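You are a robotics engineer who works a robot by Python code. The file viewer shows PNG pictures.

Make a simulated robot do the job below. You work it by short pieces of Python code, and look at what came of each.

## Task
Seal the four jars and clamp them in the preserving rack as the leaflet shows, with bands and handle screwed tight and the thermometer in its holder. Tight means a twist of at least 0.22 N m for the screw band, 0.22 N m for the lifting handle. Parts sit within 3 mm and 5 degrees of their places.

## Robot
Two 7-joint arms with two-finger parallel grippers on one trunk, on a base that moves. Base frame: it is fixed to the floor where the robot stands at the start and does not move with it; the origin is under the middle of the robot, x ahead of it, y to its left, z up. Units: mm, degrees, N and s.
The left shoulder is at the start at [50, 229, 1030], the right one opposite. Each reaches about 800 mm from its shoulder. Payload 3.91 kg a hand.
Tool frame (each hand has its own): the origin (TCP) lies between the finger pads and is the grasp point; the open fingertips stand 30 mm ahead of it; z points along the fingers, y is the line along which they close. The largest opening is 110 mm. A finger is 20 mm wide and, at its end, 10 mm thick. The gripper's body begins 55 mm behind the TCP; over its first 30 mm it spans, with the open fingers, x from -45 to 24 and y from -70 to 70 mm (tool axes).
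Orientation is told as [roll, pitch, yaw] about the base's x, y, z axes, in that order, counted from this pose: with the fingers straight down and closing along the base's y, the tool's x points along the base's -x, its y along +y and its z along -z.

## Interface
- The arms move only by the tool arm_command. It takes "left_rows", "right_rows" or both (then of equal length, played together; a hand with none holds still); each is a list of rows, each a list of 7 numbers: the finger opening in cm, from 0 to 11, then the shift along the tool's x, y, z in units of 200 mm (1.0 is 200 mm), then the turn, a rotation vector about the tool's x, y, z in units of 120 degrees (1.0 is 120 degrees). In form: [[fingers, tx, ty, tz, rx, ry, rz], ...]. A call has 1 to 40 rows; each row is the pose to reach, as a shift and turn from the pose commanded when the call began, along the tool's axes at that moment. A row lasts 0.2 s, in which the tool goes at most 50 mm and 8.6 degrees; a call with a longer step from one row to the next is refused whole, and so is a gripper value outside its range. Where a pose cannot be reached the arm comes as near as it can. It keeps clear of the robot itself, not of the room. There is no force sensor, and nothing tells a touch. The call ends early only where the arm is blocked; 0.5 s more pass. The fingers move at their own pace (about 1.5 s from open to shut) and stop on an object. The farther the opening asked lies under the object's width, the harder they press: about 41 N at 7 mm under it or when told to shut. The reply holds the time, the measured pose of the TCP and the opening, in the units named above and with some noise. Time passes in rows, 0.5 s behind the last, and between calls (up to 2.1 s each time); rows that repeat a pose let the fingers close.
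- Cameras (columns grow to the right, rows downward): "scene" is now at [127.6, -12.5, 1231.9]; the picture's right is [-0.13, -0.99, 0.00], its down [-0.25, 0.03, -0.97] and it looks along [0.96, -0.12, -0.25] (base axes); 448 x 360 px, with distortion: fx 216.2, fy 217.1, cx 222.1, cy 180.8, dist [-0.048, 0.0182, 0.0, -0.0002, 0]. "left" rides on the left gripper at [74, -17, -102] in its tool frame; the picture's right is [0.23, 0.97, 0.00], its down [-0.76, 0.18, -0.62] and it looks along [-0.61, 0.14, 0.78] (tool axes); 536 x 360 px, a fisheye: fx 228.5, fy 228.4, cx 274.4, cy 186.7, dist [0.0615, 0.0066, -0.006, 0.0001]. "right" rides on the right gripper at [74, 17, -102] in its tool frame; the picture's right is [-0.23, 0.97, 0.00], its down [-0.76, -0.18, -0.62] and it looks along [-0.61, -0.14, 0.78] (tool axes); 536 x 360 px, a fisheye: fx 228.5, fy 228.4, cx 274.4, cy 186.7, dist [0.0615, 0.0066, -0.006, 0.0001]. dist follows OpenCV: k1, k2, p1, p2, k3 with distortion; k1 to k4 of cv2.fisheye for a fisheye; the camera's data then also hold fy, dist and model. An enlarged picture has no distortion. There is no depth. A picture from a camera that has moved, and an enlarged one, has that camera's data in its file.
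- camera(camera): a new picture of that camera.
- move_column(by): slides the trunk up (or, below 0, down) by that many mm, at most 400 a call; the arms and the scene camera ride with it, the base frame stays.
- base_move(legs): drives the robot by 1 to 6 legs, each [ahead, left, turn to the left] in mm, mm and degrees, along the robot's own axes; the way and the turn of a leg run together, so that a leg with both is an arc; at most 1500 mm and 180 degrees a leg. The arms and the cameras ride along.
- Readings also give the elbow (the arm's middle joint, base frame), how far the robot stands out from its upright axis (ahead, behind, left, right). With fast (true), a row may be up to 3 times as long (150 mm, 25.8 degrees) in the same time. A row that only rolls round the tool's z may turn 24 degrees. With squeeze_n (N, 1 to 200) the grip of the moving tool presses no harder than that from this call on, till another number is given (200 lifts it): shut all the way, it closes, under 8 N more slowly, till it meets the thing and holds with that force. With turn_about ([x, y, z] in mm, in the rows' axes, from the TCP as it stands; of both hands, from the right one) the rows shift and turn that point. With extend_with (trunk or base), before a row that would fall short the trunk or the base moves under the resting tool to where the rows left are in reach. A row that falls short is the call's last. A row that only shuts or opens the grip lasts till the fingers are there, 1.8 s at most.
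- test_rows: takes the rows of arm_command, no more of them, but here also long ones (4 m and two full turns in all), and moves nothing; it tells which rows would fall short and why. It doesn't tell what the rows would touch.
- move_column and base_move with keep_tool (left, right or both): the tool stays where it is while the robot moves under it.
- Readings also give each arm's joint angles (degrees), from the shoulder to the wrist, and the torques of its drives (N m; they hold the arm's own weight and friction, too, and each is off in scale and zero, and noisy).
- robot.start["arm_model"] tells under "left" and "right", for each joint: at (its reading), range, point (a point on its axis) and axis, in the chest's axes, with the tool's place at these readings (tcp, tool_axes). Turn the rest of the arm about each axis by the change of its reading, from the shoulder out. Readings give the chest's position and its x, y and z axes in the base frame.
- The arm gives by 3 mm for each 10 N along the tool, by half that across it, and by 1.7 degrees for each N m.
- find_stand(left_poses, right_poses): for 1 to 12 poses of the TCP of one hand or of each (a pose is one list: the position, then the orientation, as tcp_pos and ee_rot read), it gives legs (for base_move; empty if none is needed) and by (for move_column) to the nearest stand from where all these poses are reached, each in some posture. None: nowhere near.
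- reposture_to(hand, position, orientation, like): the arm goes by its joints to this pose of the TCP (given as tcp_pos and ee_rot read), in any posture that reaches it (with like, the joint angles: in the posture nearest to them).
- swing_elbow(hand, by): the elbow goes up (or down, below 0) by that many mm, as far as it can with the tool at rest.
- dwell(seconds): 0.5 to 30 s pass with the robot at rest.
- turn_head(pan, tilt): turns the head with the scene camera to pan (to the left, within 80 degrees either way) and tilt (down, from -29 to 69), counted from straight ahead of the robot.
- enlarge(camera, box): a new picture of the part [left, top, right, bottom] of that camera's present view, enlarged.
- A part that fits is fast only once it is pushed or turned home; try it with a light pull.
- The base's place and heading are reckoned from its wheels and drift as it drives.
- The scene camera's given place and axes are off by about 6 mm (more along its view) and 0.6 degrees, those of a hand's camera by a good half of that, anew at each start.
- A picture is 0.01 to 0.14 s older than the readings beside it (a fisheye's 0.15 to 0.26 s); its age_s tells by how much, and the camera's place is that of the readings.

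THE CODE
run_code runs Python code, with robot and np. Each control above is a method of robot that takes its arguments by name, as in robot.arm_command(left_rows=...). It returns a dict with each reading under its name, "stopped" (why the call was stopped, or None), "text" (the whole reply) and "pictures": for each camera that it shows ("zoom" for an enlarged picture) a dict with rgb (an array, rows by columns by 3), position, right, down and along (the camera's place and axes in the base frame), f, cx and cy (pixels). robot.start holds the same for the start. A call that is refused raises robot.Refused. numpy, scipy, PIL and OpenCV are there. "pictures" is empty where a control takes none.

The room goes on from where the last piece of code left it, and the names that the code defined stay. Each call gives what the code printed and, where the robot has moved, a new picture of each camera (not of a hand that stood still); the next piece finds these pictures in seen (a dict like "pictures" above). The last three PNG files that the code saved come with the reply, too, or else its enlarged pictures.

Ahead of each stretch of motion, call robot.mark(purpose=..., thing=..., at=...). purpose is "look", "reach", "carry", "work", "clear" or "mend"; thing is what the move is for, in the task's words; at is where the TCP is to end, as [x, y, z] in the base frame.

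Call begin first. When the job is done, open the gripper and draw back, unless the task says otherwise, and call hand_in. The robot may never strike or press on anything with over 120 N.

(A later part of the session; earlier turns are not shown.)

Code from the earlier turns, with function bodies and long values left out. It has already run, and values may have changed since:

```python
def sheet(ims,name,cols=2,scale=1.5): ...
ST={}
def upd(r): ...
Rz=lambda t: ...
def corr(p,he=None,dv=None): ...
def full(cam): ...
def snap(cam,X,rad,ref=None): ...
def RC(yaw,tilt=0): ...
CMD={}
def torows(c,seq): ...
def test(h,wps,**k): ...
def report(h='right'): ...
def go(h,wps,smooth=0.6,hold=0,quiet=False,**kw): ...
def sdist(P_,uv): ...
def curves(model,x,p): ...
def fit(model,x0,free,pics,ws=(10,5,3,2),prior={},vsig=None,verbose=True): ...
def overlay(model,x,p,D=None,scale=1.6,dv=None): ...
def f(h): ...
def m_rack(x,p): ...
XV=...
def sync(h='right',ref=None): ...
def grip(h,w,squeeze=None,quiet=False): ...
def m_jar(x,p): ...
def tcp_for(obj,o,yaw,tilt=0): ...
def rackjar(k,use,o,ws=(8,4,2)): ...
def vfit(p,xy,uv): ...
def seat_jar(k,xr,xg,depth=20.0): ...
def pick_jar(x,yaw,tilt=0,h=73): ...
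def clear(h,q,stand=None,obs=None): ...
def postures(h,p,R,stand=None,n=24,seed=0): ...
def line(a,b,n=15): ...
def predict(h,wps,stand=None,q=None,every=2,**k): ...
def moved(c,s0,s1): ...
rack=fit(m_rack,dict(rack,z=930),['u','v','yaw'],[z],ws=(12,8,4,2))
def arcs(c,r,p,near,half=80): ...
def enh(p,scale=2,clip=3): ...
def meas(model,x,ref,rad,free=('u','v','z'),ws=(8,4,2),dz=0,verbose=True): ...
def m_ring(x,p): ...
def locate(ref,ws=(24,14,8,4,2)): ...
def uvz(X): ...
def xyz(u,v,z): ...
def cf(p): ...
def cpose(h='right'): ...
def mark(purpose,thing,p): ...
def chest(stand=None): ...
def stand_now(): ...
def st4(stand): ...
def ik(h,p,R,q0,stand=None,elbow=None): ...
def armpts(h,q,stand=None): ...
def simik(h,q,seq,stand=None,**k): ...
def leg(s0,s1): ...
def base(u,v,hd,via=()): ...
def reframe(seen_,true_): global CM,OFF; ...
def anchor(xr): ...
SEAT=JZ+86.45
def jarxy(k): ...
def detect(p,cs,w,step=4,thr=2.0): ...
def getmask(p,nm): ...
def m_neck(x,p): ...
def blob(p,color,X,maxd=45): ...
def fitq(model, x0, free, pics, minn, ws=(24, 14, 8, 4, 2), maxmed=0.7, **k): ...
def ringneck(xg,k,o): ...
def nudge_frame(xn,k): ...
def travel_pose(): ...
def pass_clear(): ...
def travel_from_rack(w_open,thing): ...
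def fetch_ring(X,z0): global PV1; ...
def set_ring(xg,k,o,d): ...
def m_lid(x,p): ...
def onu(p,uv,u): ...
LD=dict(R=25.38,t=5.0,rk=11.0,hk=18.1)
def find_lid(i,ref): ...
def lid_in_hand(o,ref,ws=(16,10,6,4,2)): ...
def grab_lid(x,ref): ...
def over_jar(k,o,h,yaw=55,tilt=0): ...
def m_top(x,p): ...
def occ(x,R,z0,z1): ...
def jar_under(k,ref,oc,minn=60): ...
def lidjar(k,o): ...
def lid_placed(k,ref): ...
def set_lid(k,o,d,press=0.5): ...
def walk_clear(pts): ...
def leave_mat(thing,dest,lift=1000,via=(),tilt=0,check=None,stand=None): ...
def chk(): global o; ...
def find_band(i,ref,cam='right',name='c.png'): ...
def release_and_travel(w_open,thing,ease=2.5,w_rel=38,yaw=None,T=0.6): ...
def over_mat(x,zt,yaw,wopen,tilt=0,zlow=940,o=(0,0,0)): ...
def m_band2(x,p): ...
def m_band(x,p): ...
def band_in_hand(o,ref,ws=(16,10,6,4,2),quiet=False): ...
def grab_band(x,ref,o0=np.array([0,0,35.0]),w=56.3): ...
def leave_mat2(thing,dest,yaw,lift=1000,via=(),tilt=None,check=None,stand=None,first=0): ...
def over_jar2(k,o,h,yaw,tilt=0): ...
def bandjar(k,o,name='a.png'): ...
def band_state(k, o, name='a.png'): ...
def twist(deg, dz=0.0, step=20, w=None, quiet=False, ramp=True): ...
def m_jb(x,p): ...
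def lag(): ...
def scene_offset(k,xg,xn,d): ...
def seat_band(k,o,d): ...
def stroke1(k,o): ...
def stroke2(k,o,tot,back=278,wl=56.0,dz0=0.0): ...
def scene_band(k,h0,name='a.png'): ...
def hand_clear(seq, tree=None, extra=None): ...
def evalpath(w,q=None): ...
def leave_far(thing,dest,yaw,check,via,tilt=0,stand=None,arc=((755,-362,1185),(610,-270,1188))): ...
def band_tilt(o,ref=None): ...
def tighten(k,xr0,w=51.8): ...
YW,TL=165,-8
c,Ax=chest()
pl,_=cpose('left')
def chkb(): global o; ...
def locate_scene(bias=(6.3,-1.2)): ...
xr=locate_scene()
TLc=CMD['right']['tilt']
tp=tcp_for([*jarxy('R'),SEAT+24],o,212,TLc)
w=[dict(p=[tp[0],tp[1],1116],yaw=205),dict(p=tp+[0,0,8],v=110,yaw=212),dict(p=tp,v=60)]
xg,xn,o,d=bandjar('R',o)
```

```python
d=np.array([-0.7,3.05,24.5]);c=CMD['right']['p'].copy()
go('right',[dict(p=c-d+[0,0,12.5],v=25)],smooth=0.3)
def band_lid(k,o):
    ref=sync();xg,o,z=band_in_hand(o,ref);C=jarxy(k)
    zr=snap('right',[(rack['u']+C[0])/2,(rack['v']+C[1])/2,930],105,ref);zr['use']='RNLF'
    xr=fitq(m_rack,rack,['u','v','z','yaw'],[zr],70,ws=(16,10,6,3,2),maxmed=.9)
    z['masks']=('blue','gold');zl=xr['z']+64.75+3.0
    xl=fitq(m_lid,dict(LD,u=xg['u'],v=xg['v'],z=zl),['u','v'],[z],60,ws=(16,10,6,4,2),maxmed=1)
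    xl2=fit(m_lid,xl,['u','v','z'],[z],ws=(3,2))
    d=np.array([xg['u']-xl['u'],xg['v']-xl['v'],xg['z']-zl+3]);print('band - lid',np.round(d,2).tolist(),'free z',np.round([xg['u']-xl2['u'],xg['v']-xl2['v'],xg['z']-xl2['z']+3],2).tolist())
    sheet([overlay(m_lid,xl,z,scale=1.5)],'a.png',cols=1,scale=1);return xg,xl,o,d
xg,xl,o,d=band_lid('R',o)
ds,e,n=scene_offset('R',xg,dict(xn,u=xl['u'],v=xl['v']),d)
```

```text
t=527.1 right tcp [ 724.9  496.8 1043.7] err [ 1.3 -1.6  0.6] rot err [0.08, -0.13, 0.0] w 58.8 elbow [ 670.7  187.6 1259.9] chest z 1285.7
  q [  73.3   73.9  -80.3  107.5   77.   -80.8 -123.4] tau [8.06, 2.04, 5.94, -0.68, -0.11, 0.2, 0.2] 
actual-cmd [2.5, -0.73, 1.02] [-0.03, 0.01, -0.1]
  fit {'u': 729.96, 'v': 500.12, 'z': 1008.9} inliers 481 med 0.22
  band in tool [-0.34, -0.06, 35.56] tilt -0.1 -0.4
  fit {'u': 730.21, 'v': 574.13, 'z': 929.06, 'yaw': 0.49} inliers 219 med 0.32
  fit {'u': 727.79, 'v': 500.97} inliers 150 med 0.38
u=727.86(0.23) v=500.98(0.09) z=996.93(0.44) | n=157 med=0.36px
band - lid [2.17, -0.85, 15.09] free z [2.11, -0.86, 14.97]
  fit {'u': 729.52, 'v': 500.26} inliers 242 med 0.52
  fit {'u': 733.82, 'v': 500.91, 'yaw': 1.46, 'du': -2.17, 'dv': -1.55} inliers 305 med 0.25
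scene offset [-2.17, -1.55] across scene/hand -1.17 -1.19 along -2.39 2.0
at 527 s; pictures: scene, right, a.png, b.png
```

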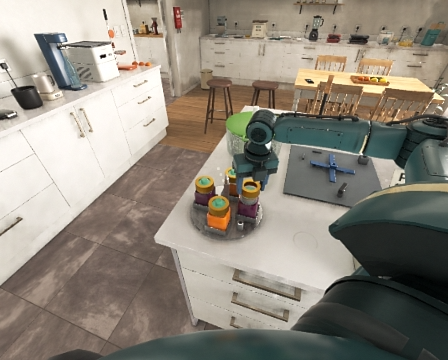

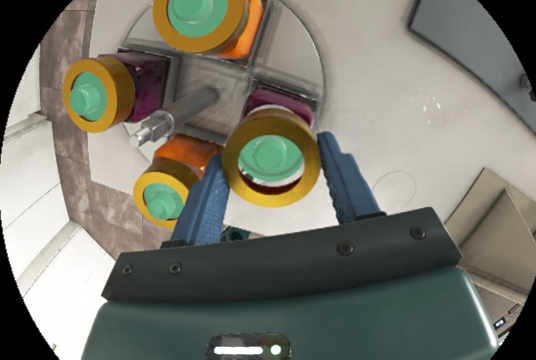

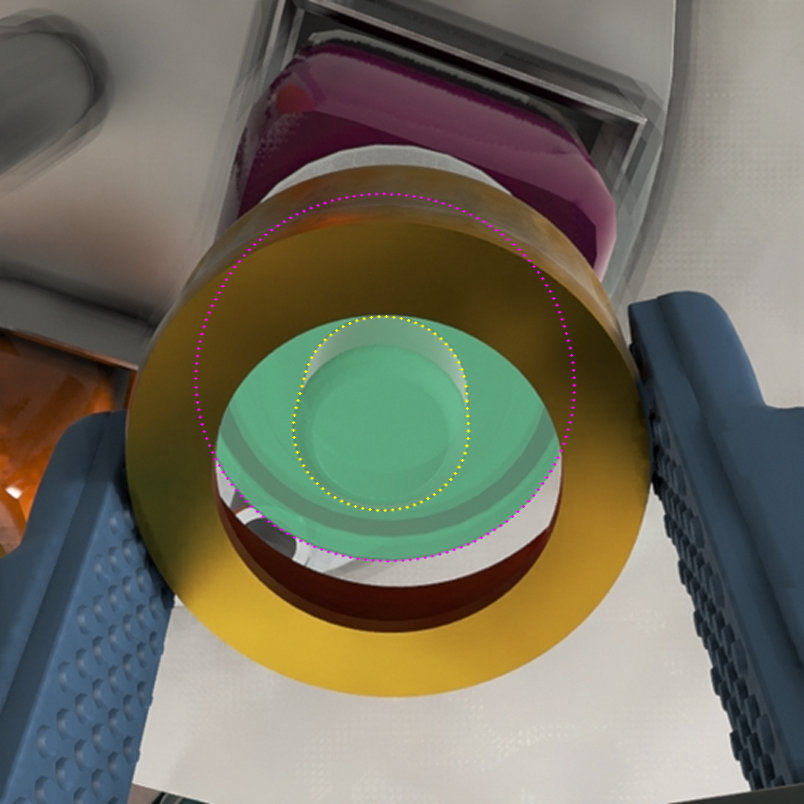

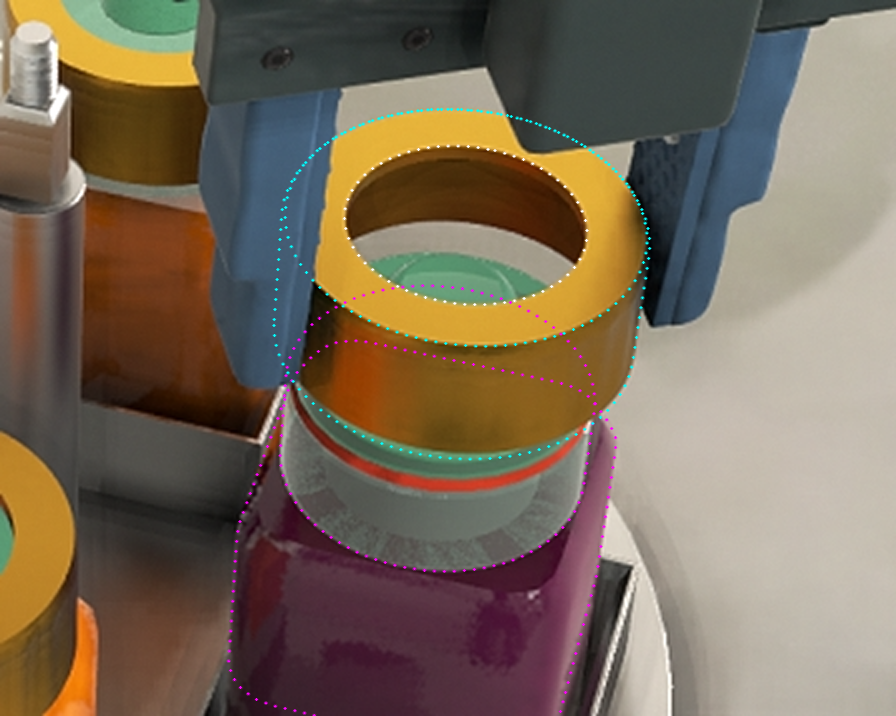

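```python
d=np.array([1.1,-0.9,12.2]);c=CMD['right']['p'].copy();t1=ST['right_joint torques'][0]
go('right',[dict(p=c-d+[0,0,10.5],v=8),dict(p=c-d+[0,0,-8],v=20)],smooth=0.3)
xj,xr=scene_band('R',-6);x2,o2,z=band_tilt(o);print('dtau1',ST['right_joint torques'][0]-t1)
```

```text
t=528.9 right tcp [ 722.9  498.  1024.4] err [-2.1 -0.6  0.4] rot err [0.12, -0.01, 0.11] w 58.8 elbow [ 670.2  190.3 1256.9] chest z 1285.7
  q [  73.8   73.3  -84.3  106.6   76.   -77.4 -122.9] tau [6.96, 1.93, 5.58, -0.51, -0.05, 0.26, 0.18] 
  fit {'u': 734.52, 'v': 573.59, 'yaw': 0.44} inliers 198 med 0.32
score 340 h -6.34 jar yaw - rack 0.75 rack [734.52, 573.59, 0.44] jar-pocket [-1.3, 0.8] clear [64, 283]
n 466 band [727.8, 502.16, 989.66, -0.02, -0.38] in tool [-0.1, 0.04, 35.42]
dtau1 -1.1000000000000005
at 529 s; pictures: scene, right, a.png
```

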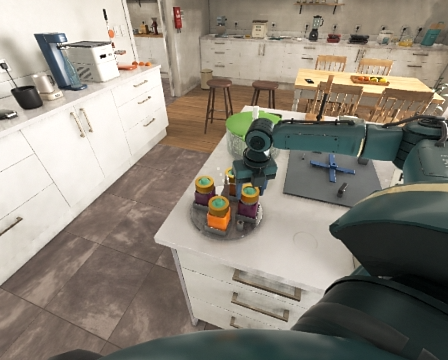

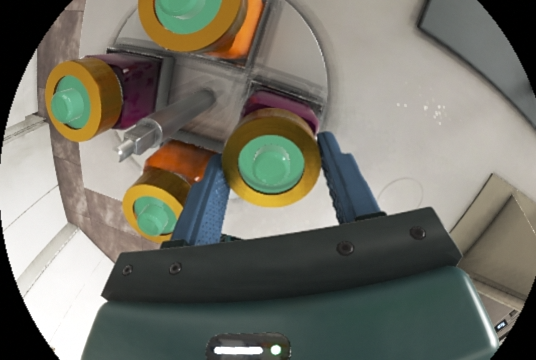

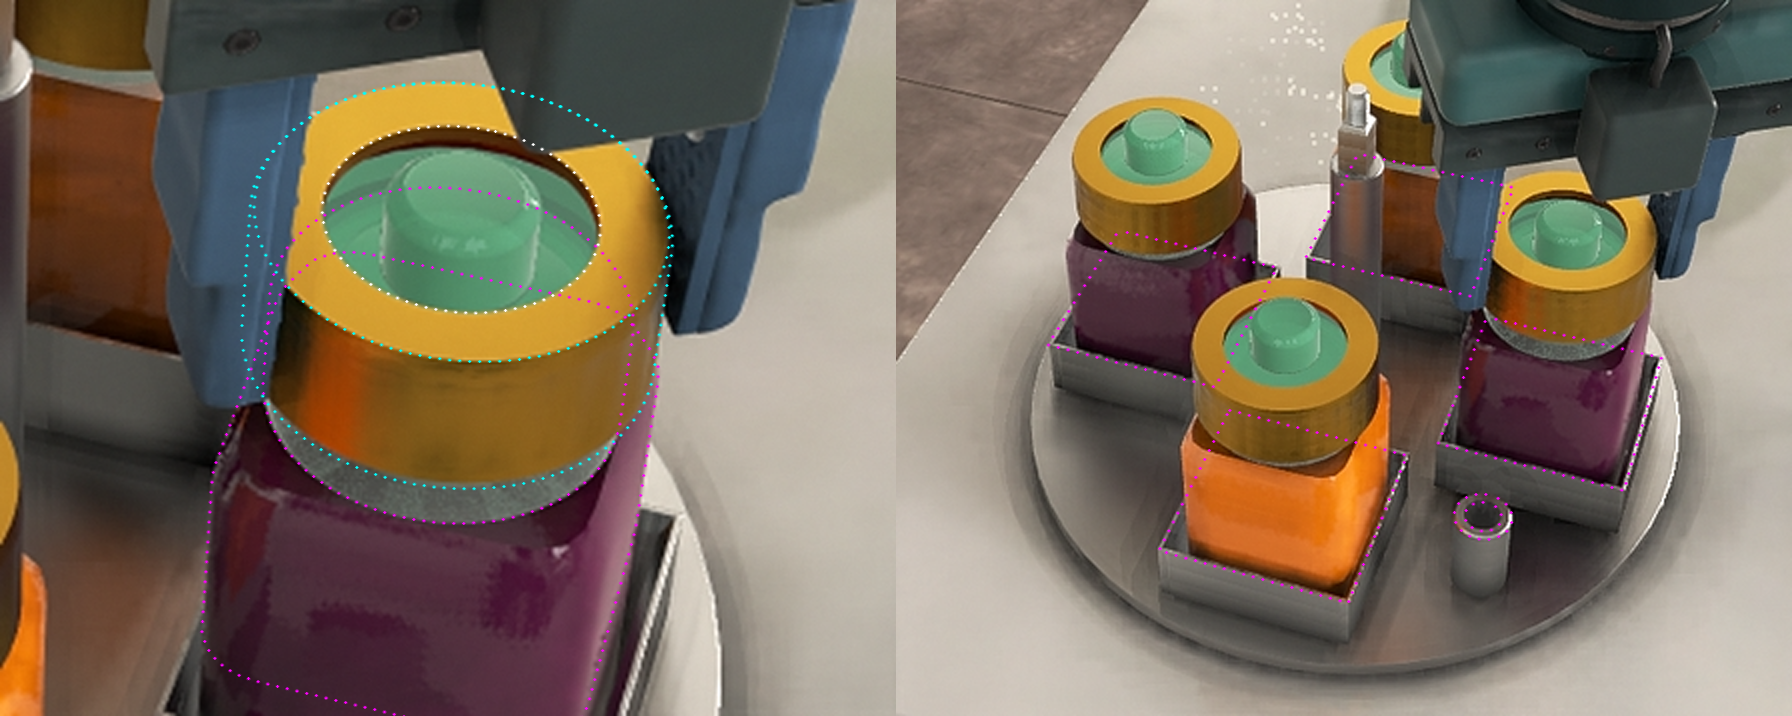

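```python
o=o2
mark('work','screw band on the right jar',CMD['right']['p']-[0,0,6])
def cone(deg,dz,o,step=8.2):
    c=CMD['right'];C=c['p']+c['R']@o;n=int(np.ceil(abs(deg)/step));s=np.r_[0.5,np.ones(n-1),0.5];f=np.cumsum(s)/s.sum();seq=[]
    for a in f:
        R=Rz(-deg*a)@c['R'];seq.append(dict(p=C-[0,0,dz*a]-R@o,R=R,yaw=c['yaw']-deg*a,tilt=c['tilt'],w=c['w']))
    return seq
seq=cone(278,278/360*4+1.2,o);print(len(seq))
oo=simik('right',ST['right_joint angles'],seq,None);print(np.array([clear('right',q) for q,e in oo]).min(0),oo[-1][0])
rows=torows(CMD['right'],seq);txt=robot.test_rows(right_rows=rows)['text'];print(txt);assert 'every row' in txt and oo[-1][0][6]<168
r=upd(robot.arm_command(right_rows=rows));CMD['right']=dict(seq[-1]);report('right');tot=278
xj,xr=scene_band('R',-9.5);x2,o2,z=band_tilt(o)
```

```text
35
[ 52 280] [ 65.9  73.8 -75.1  99.4  86.7 -76.4 144.7]
every row is in reach
t=536.3 right tcp [ 729.7  497.6 1020.9] err [-1.2  1.   1.2] rot err [0.08, 0.25, 0.23] w 58.8 elbow [ 666.7  182.1 1243. ] chest z 1285.5
  q [ 63.9  73.5 -72.2  99.5  86.4 -77.3 144.7] tau [6.95, 4.32, 5.28, 0.04, 0.31, 0.09, 0.2] 
  fit {'u': 734.5, 'v': 573.73, 'yaw': 0.46} inliers 198 med 0.35
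score 213 h -9.43 jar yaw - rack 0.95 rack [734.5, 573.73, 0.46] jar-pocket [-1.4, 1.1] clear [54, 281]
n 427 band [729.05, 502.61, 986.22, 0.3, 0.11] in tool [-0.24, 0.03, 35.4]
at 536 s; pictures: scene, right, a.png
```

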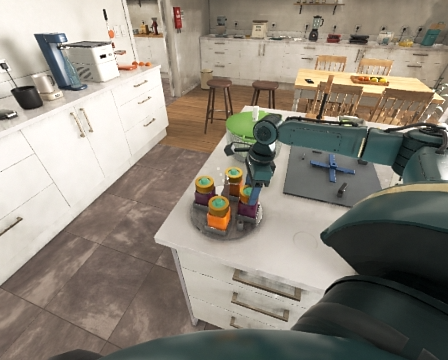

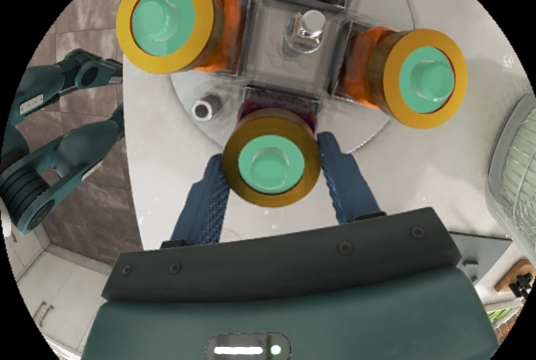

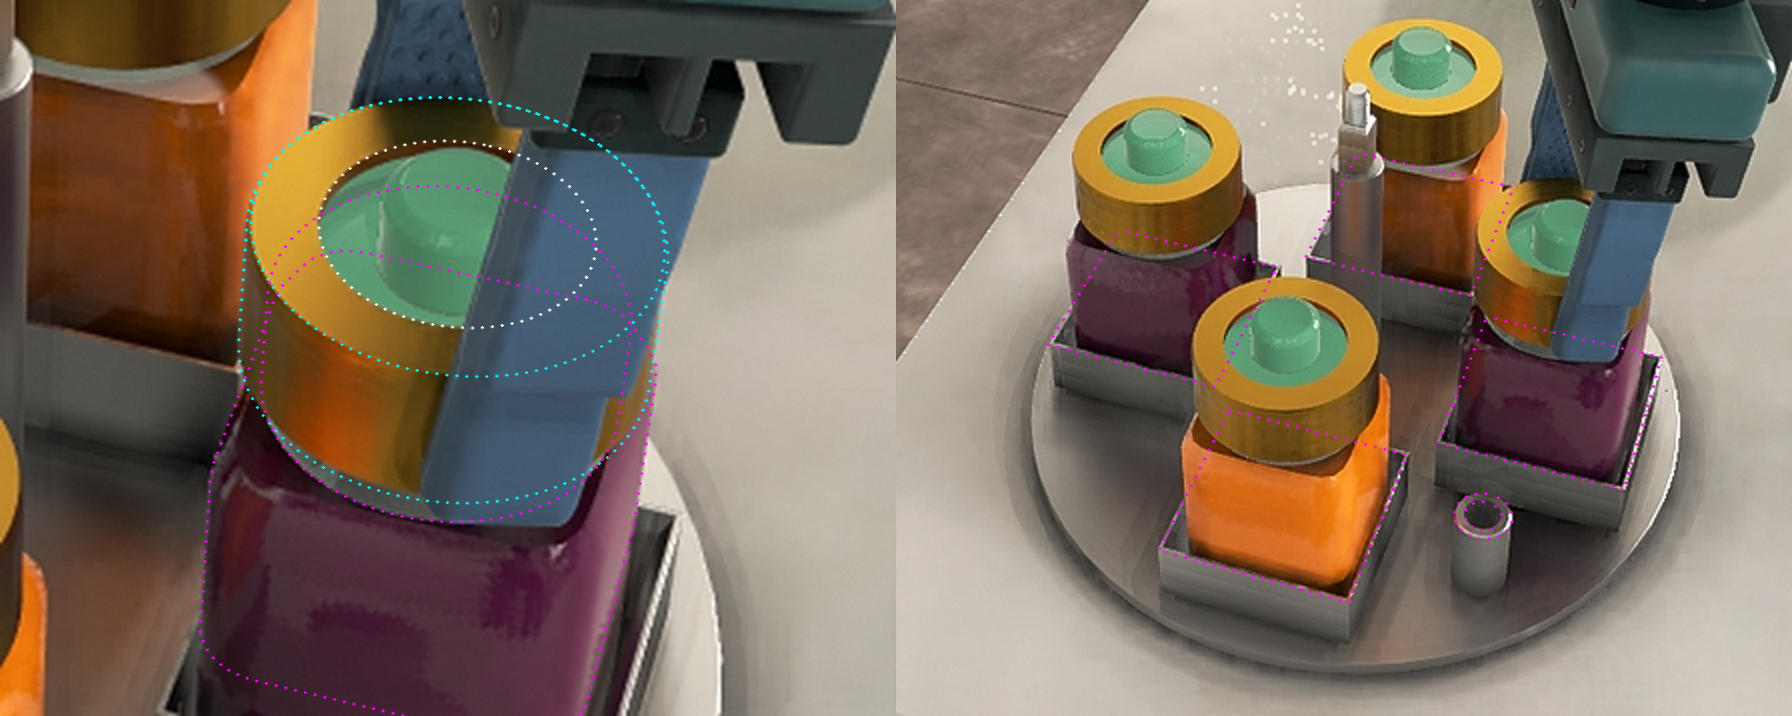

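```python
c=CMD['right'];C=c['p']+c['R']@o2
go('right',[dict(w=70,T=0.4),dict(p=C+[0,0,36.5],tilt=0,yaw=c['yaw']+4,om=30)],smooth=0.1,quiet=True)
twist(-292,0,step=23.5,quiet=True)
ref=sync();x2,o,z=band_tilt(np.array([0,0,35.]),ref);assert np.hypot(o[0],o[1])<4 and 31<o[2]<40
if np.hypot(o[0],o[1])>1.2:
    c=CMD['right'];go('right',[dict(p=c['p']+c['R']@[o[0],o[1],0],T=0.2)],smooth=0.1,quiet=True)
grip('right',55.5,quiet=True)
deg=550-tot;twist(deg,deg/360*4.2+0.6,step=22);tot+=deg
for i in range(3):
    if ST['right_joint torques'][6]>0.3 or ST['right_joint angles'][6]>150: break
    twist(8,0.1,quiet=True);tot+=8;print(tot,'tau7',ST['right_joint torques'][6],'lag',round(lag(),2))
xj,xr=scene_band('R',-12.5);x2,o,z=band_tilt(o)
```

```text
actual-cmd [-1.1, -0.11, -0.1] [0.2, -0.05, 0.52]
n 471 band [728.99, 501.26, 986.81, 0.01, -0.16] in tool [0.84, 0.51, 34.17]
t=545.5 right tcp [ 729.   501.4 1018.4] err [0.9 0.6 1.2] rot err [-0.18, -0.38, 0.08] w 58.9 elbow [ 674.5  205.1 1244.1] chest z 1283.7
  q [ 69.   69.3 -77.4  99.   81.3 -84.1 125.1] tau [7.38, 1.54, 5.49, 0.49, 0.94, 0.43, 0.38] 
  fit {'u': 734.53, 'v': 573.62, 'yaw': 0.42} inliers 205 med 0.32
score 150 h -7.33 jar yaw - rack 1.04 rack [734.53, 573.62, 0.42] jar-pocket [-6.3, -0.5] clear [54, 294]
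n 454 band [729.14, 501.14, 984.11, -0.05, -0.49] in tool [0.71, -0.02, 35.19]
at 545 s; pictures: scene, right, a.png
```

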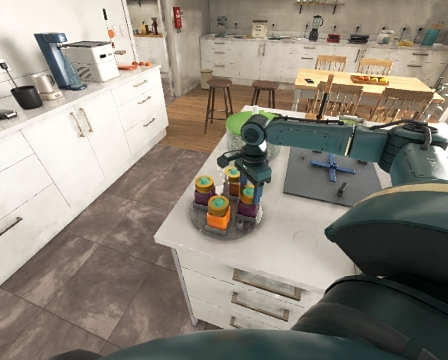

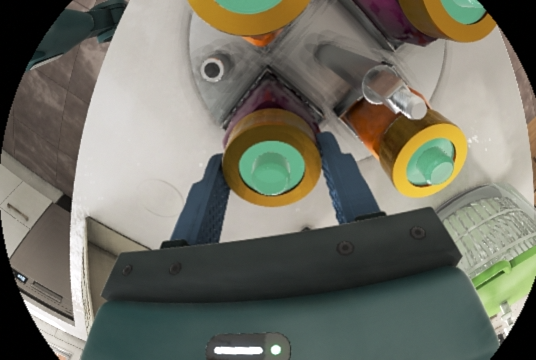

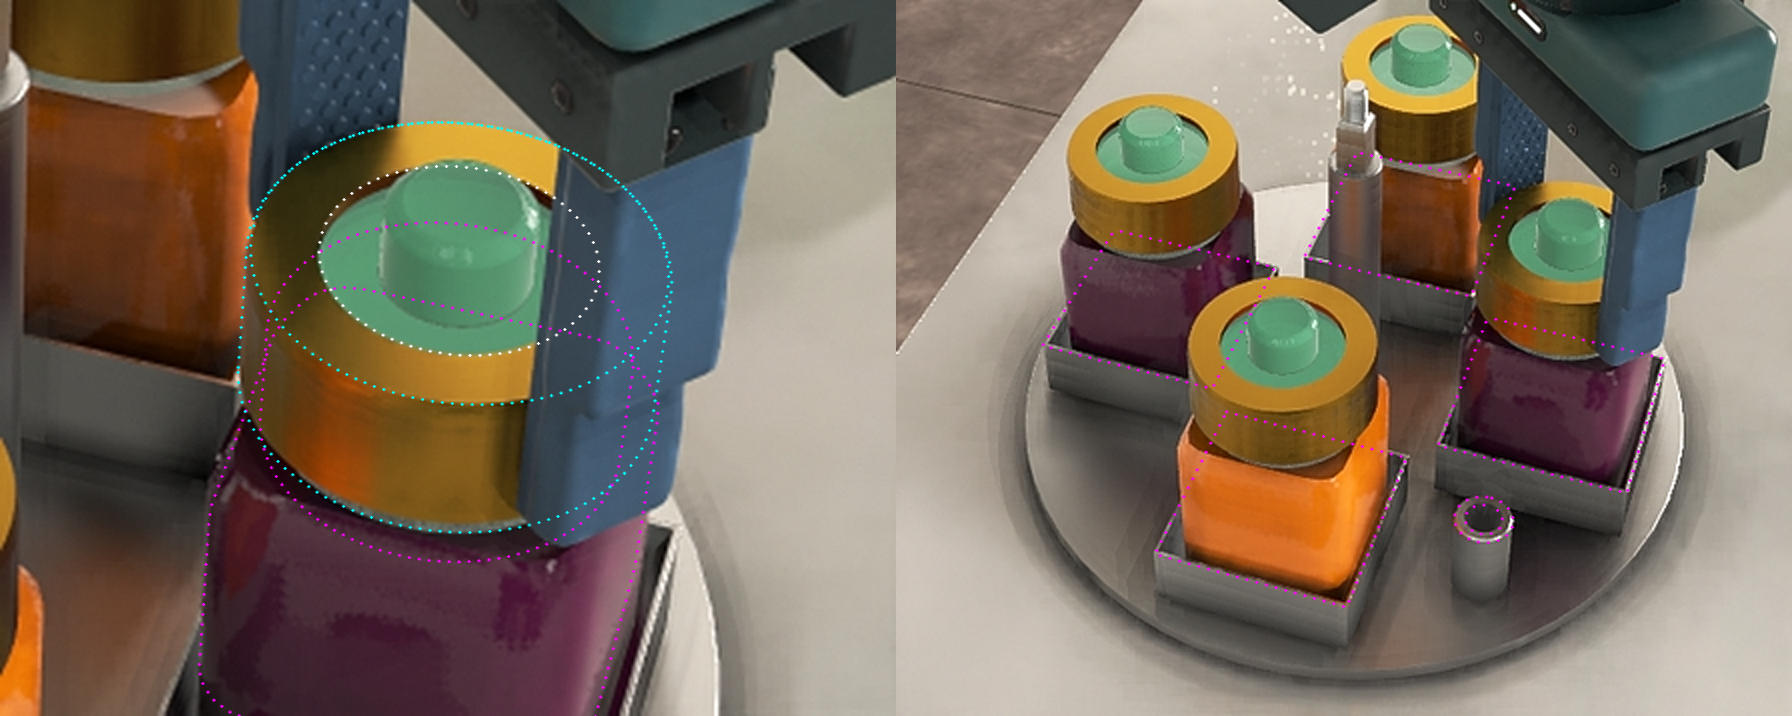

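```python
grip('right',52.0,quiet=True)
for i in range(7):
    twist(2.5,0.0,quiet=True);t7=ST['right_joint torques'][6];lg=lag()
    print('tau7',t7,'lag',round(lg,2),'q7',ST['right_joint angles'][6],'w',ST['right_width'])
    if t7>0.56 and lg>0.6: break
S=band_state('R',o)
```

```text
tau7 0.59 lag 0.09 q7 127.5 w 58.4
tau7 0.55 lag 0.49 q7 129.6 w 58.4
tau7 0.41 lag 0.29 q7 132.3 w 57.9
tau7 0.52 lag 0.19 q7 134.8 w 57.8
tau7 0.36 lag -0.31 q7 137.6 w 57.2
tau7 0.39 lag 0.09 q7 139.8 w 57.1
tau7 0.79 lag 0.89 q7 141.6 w 57.1
  fit {'u': 730.27, 'v': 498.41, 'z': 984.09} inliers 484 med 0.14
  band in tool [-2.63, 0.05, 34.61] tilt 0.0 0.0
  fit {'u': 730.07, 'v': 572.49, 'z': 931.63, 'yaw': -0.01} inliers 283 med 0.32
  fit {'yaw': 0.3} inliers 24 med 0.49
band over seat -12.29 band - pocket [0.21, -0.16] jar yaw - rack 0.31 tool yaw - cmd 0.94
at 550 s; pictures: scene, right, a.png
```

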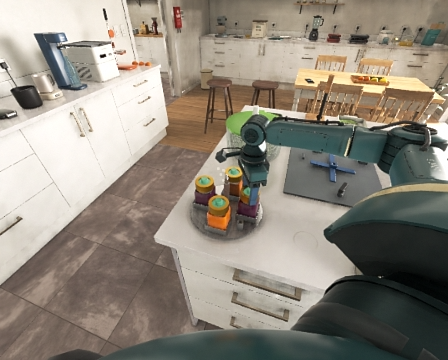

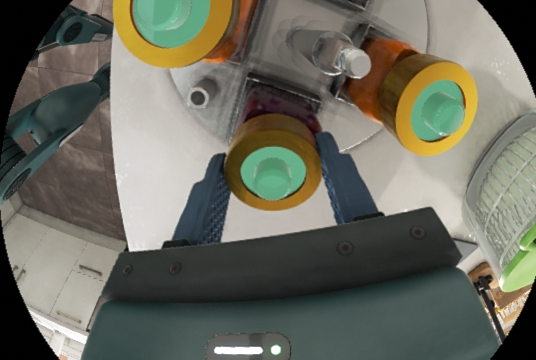

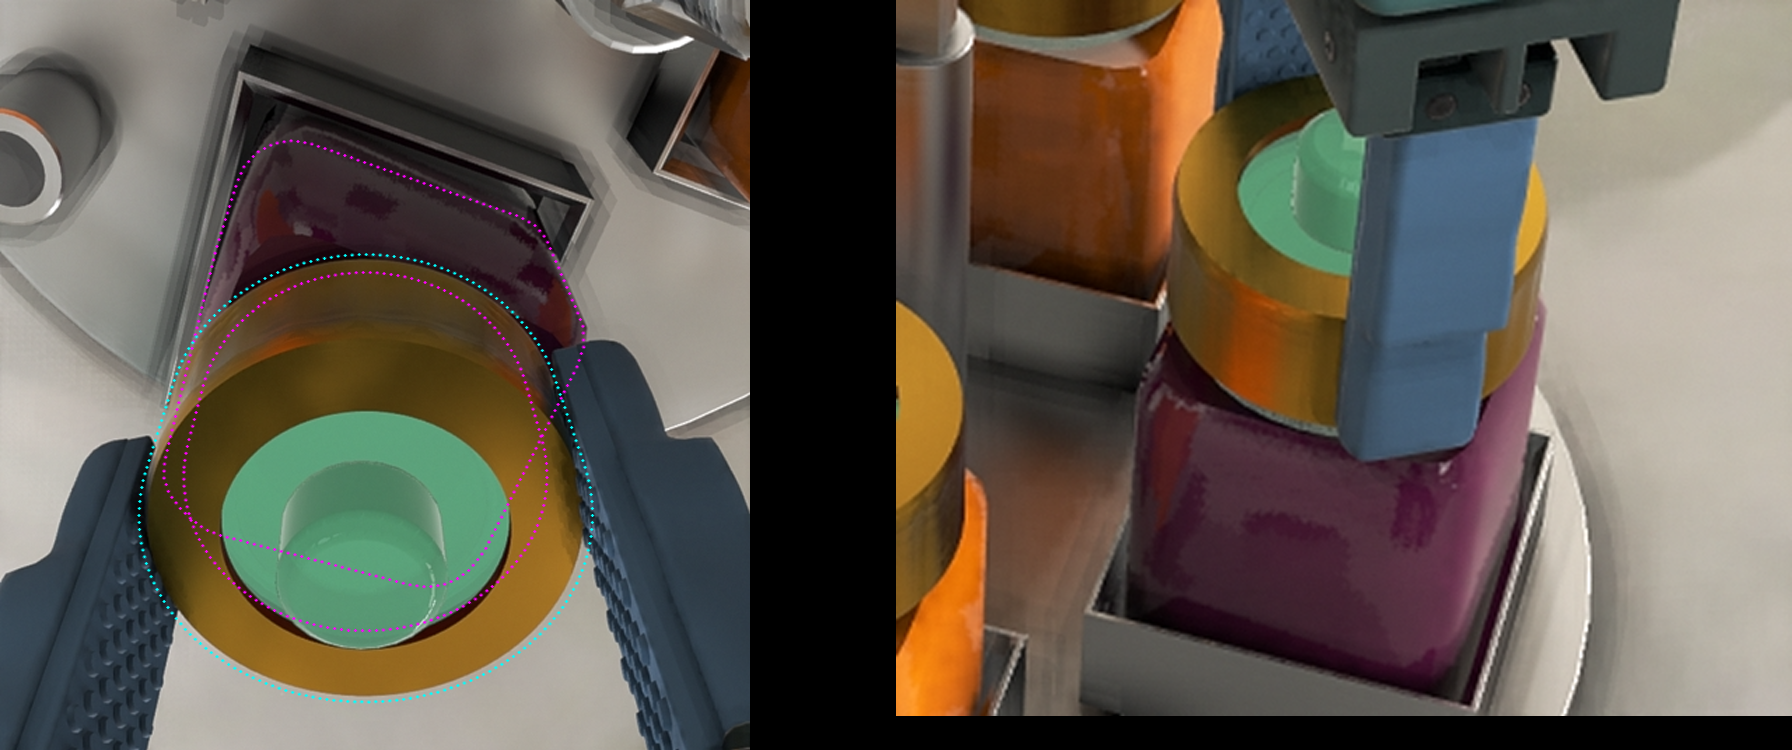

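```python
twist(-4.6,0.0,quiet=True)
print('tau',ST['right_joint torques'],'lag',round(lag(),2),'q7',ST['right_joint angles'][6])
xj,xr=scene_band('R',-12.3)
S=band_state('R',o,name='b.png')
```

```text
tau [8.11, 3.38, 5.15, -1.05, -0.13, -0.17, 0.02] lag -0.31 q7 138.2
  fit {'u': 734.49, 'v': 573.64, 'yaw': 0.46} inliers 208 med 0.27
score 165 h -12.35 jar yaw - rack 0.95 rack [734.49, 573.64, 0.46] jar-pocket [-0.8, -1.1] clear [52, 294]
  fit {'u': 728.84, 'v': 499.41, 'z': 981.92} inliers 486 med 0.16
  band in tool [-2.72, -0.05, 34.56] tilt -0.1 0.0
  fit {'u': 726.09, 'v': 573.85, 'z': 929.3, 'yaw': 2.24} inliers 278 med 0.28
  fit {'yaw': 2.9} inliers 34 med 0.46
band over seat -12.12 band - pocket [-0.13, -0.58] jar yaw - rack 0.66 tool yaw - cmd -0.34
at 550 s; pictures: scene, right, a.png, b.png
```

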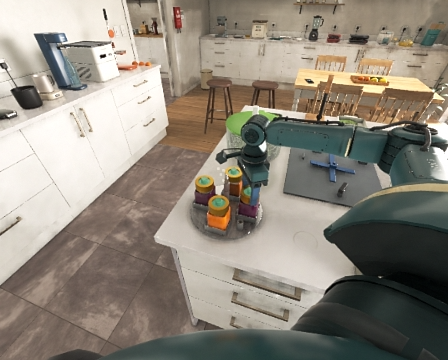

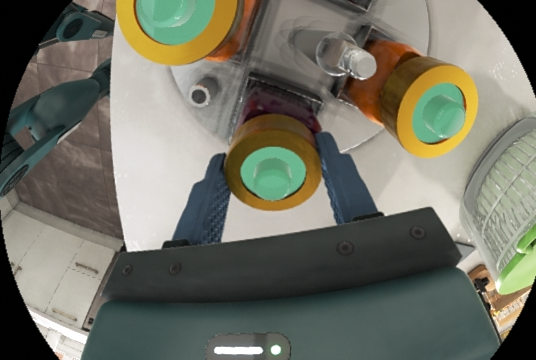

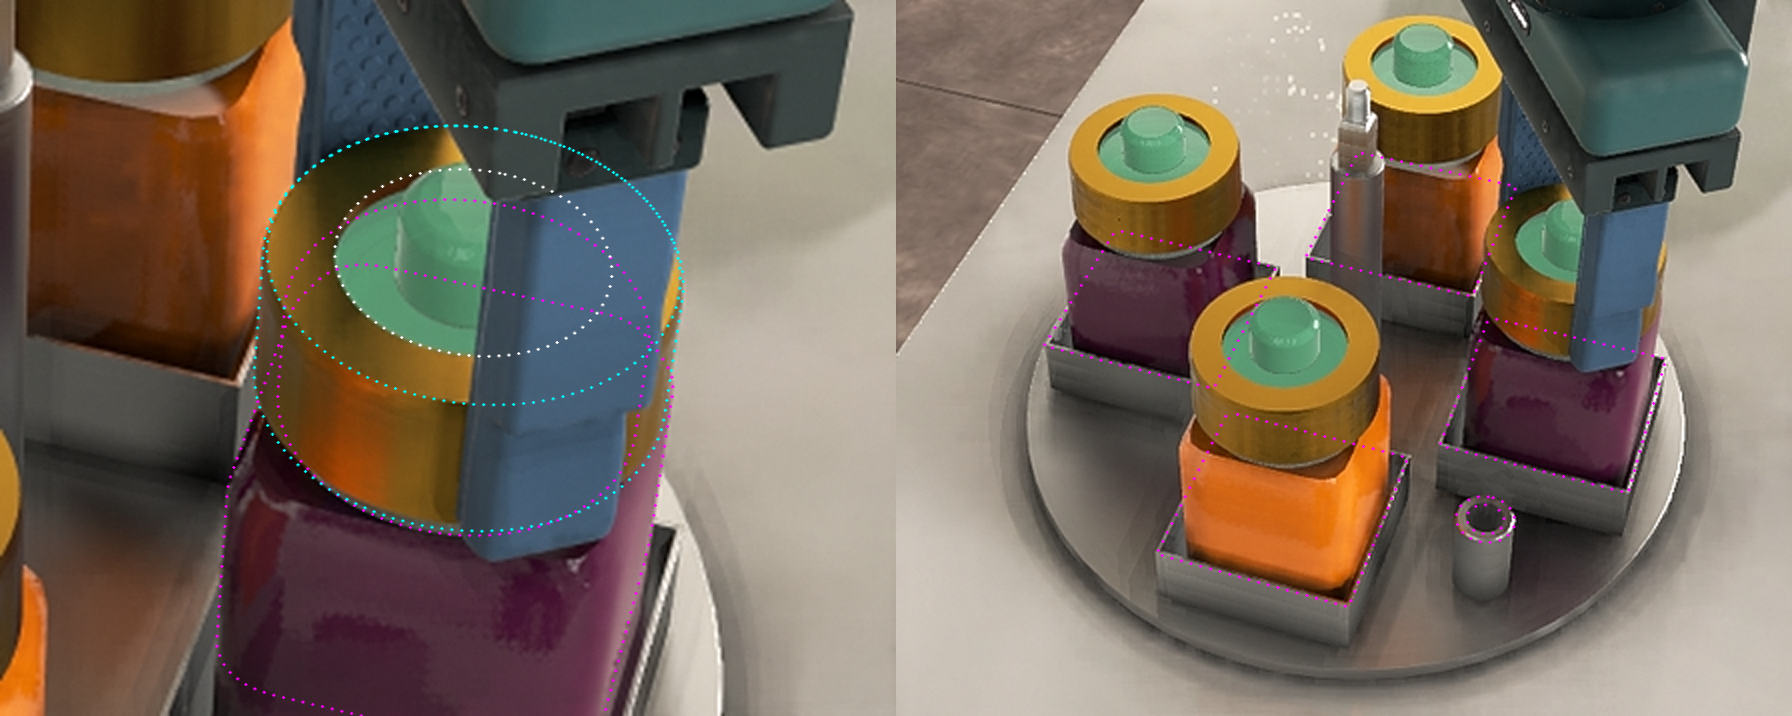

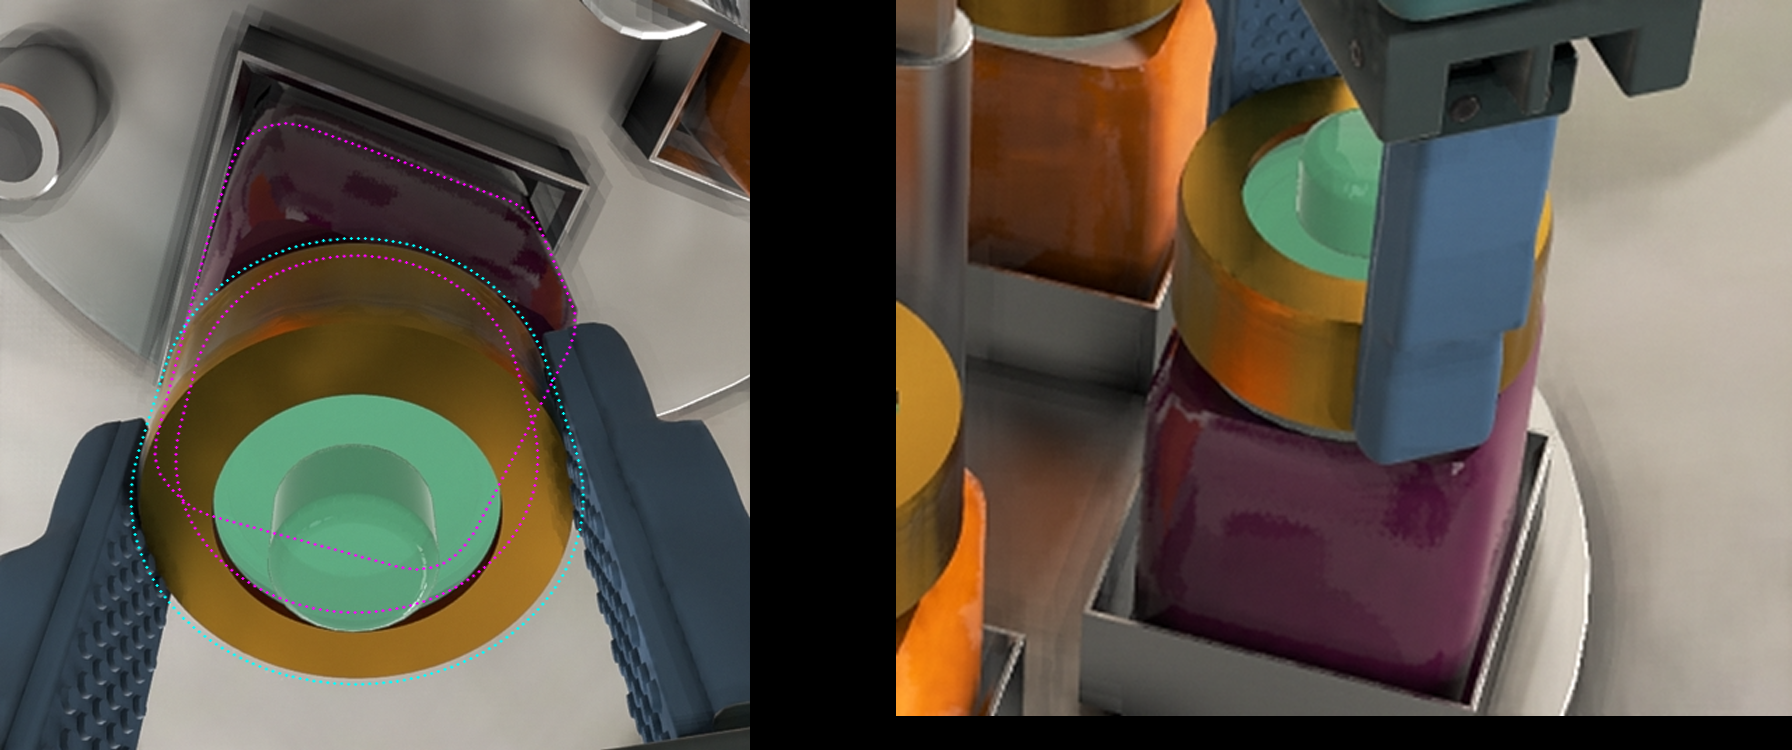

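```python
import os
print(sorted(os.listdir('.'))[:10],len(os.listdir('.')),[f for f in os.listdir('.') if 'zoom' not in f][:60])
rs=full('scene');rl=full('left')
ZS=dict(cross=snap('scene',[1093,228,925],115,rs),handle=snap('scene',[927,208,930],50,rs),post=snap('scene',[734.5,573.6,1032],30,rs),therm=snap('scene',[1193,95,990],110,rs))
sheet(list(ZS.values()),'a.png',cols=2,scale=2.1)
print(type(XV),XV.keys() if isinstance(XV,dict) else len(XV))
```

```text
['.link', '.mark', '.new', '.shown', 'a.png', 'b.png', 'c.png', 'now.json', 'pics', 'printed.txt'] 10 ['now.json', '.link', '.new', 'a.png', '.mark', 'c.png', '.shown', 'printed.txt', 'pics', 'b.png']
<class 'dict'> dict_keys(['cross', 'handle', 'th'])
at 550 s; pictures: a.png
```

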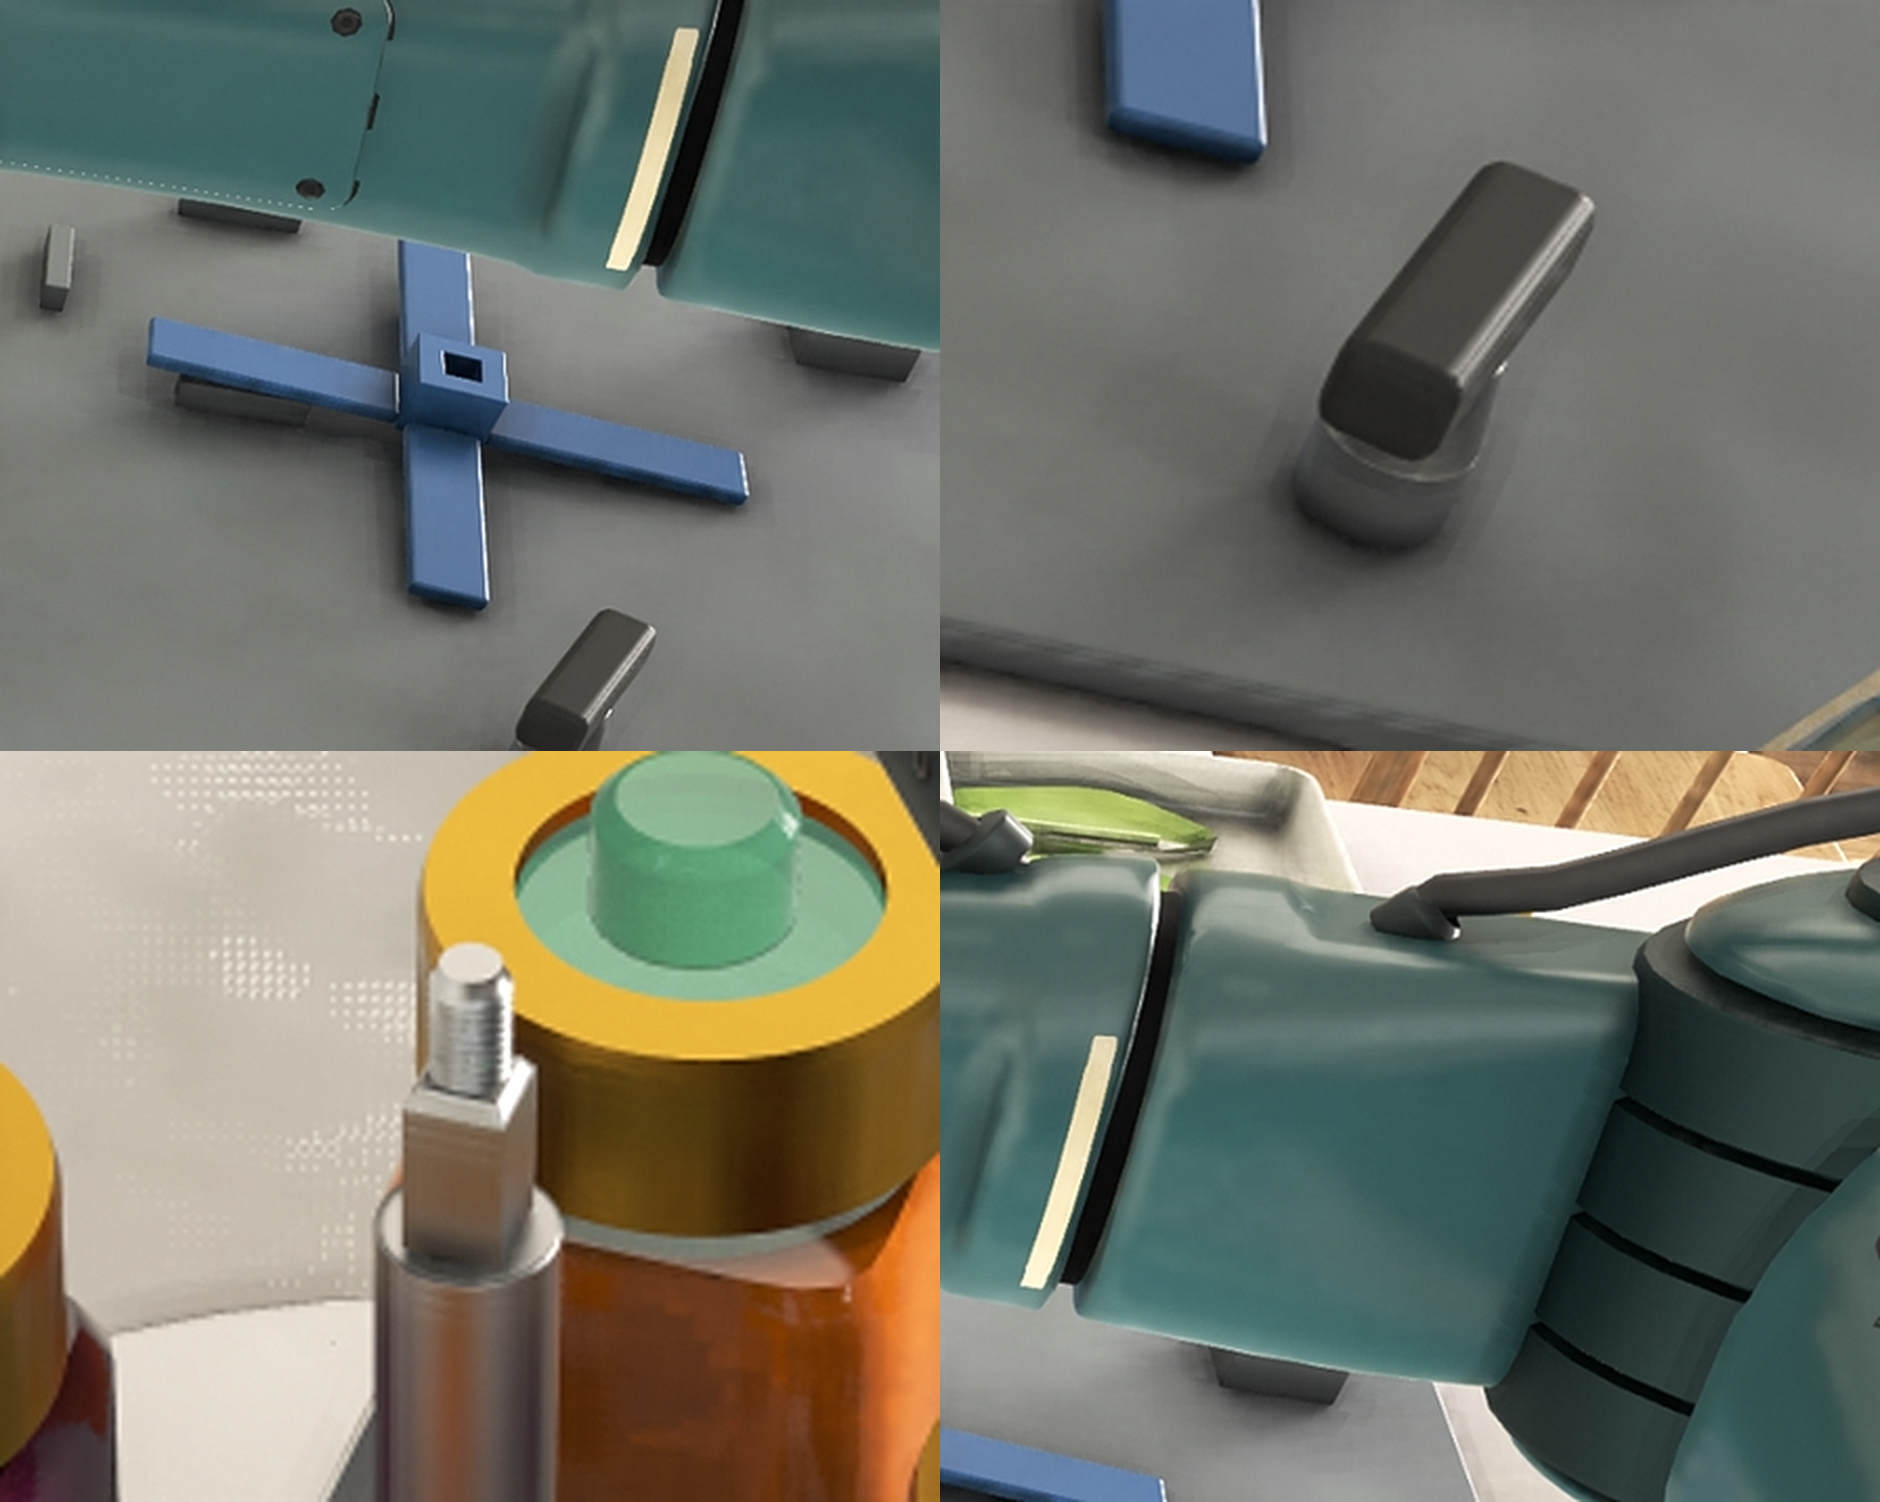

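```python
for k in XV: print(k,type(XV[k]),len(XV[k]),[ (p.get('cam'),p.get('t'),np.round(p['position']).tolist()) for p in XV[k]] if isinstance(XV[k],list) else '')
sheet(XV['cross']+XV['th']+XV['handle'],'a.png',cols=3,scale=1.25)
```

```text
cross <class 'list'> 3 [('right', 21.1, [881.0, 244.0, 1254.0]), ('right', 47.2, [1005.0, 293.0, 1144.0]), ('right', 66.4, [883.0, 67.0, 1146.0])]
handle <class 'list'> 2 [('right', 21.1, [881.0, 244.0, 1254.0]), ('right', 66.4, [883.0, 67.0, 1146.0])]
th <class 'list'> 2 [('right', 21.1, [881.0, 244.0, 1254.0]), ('right', 81.7, [946.0, 132.0, 1119.0])]
at 550 s; pictures: none, as the robot has not moved
```

```python
sheet(XV['cross']+XV['th']+XV['handle'][:1],'a.png',cols=3,scale=1.2)
```

```text
at 550 s; pictures: a.png
```

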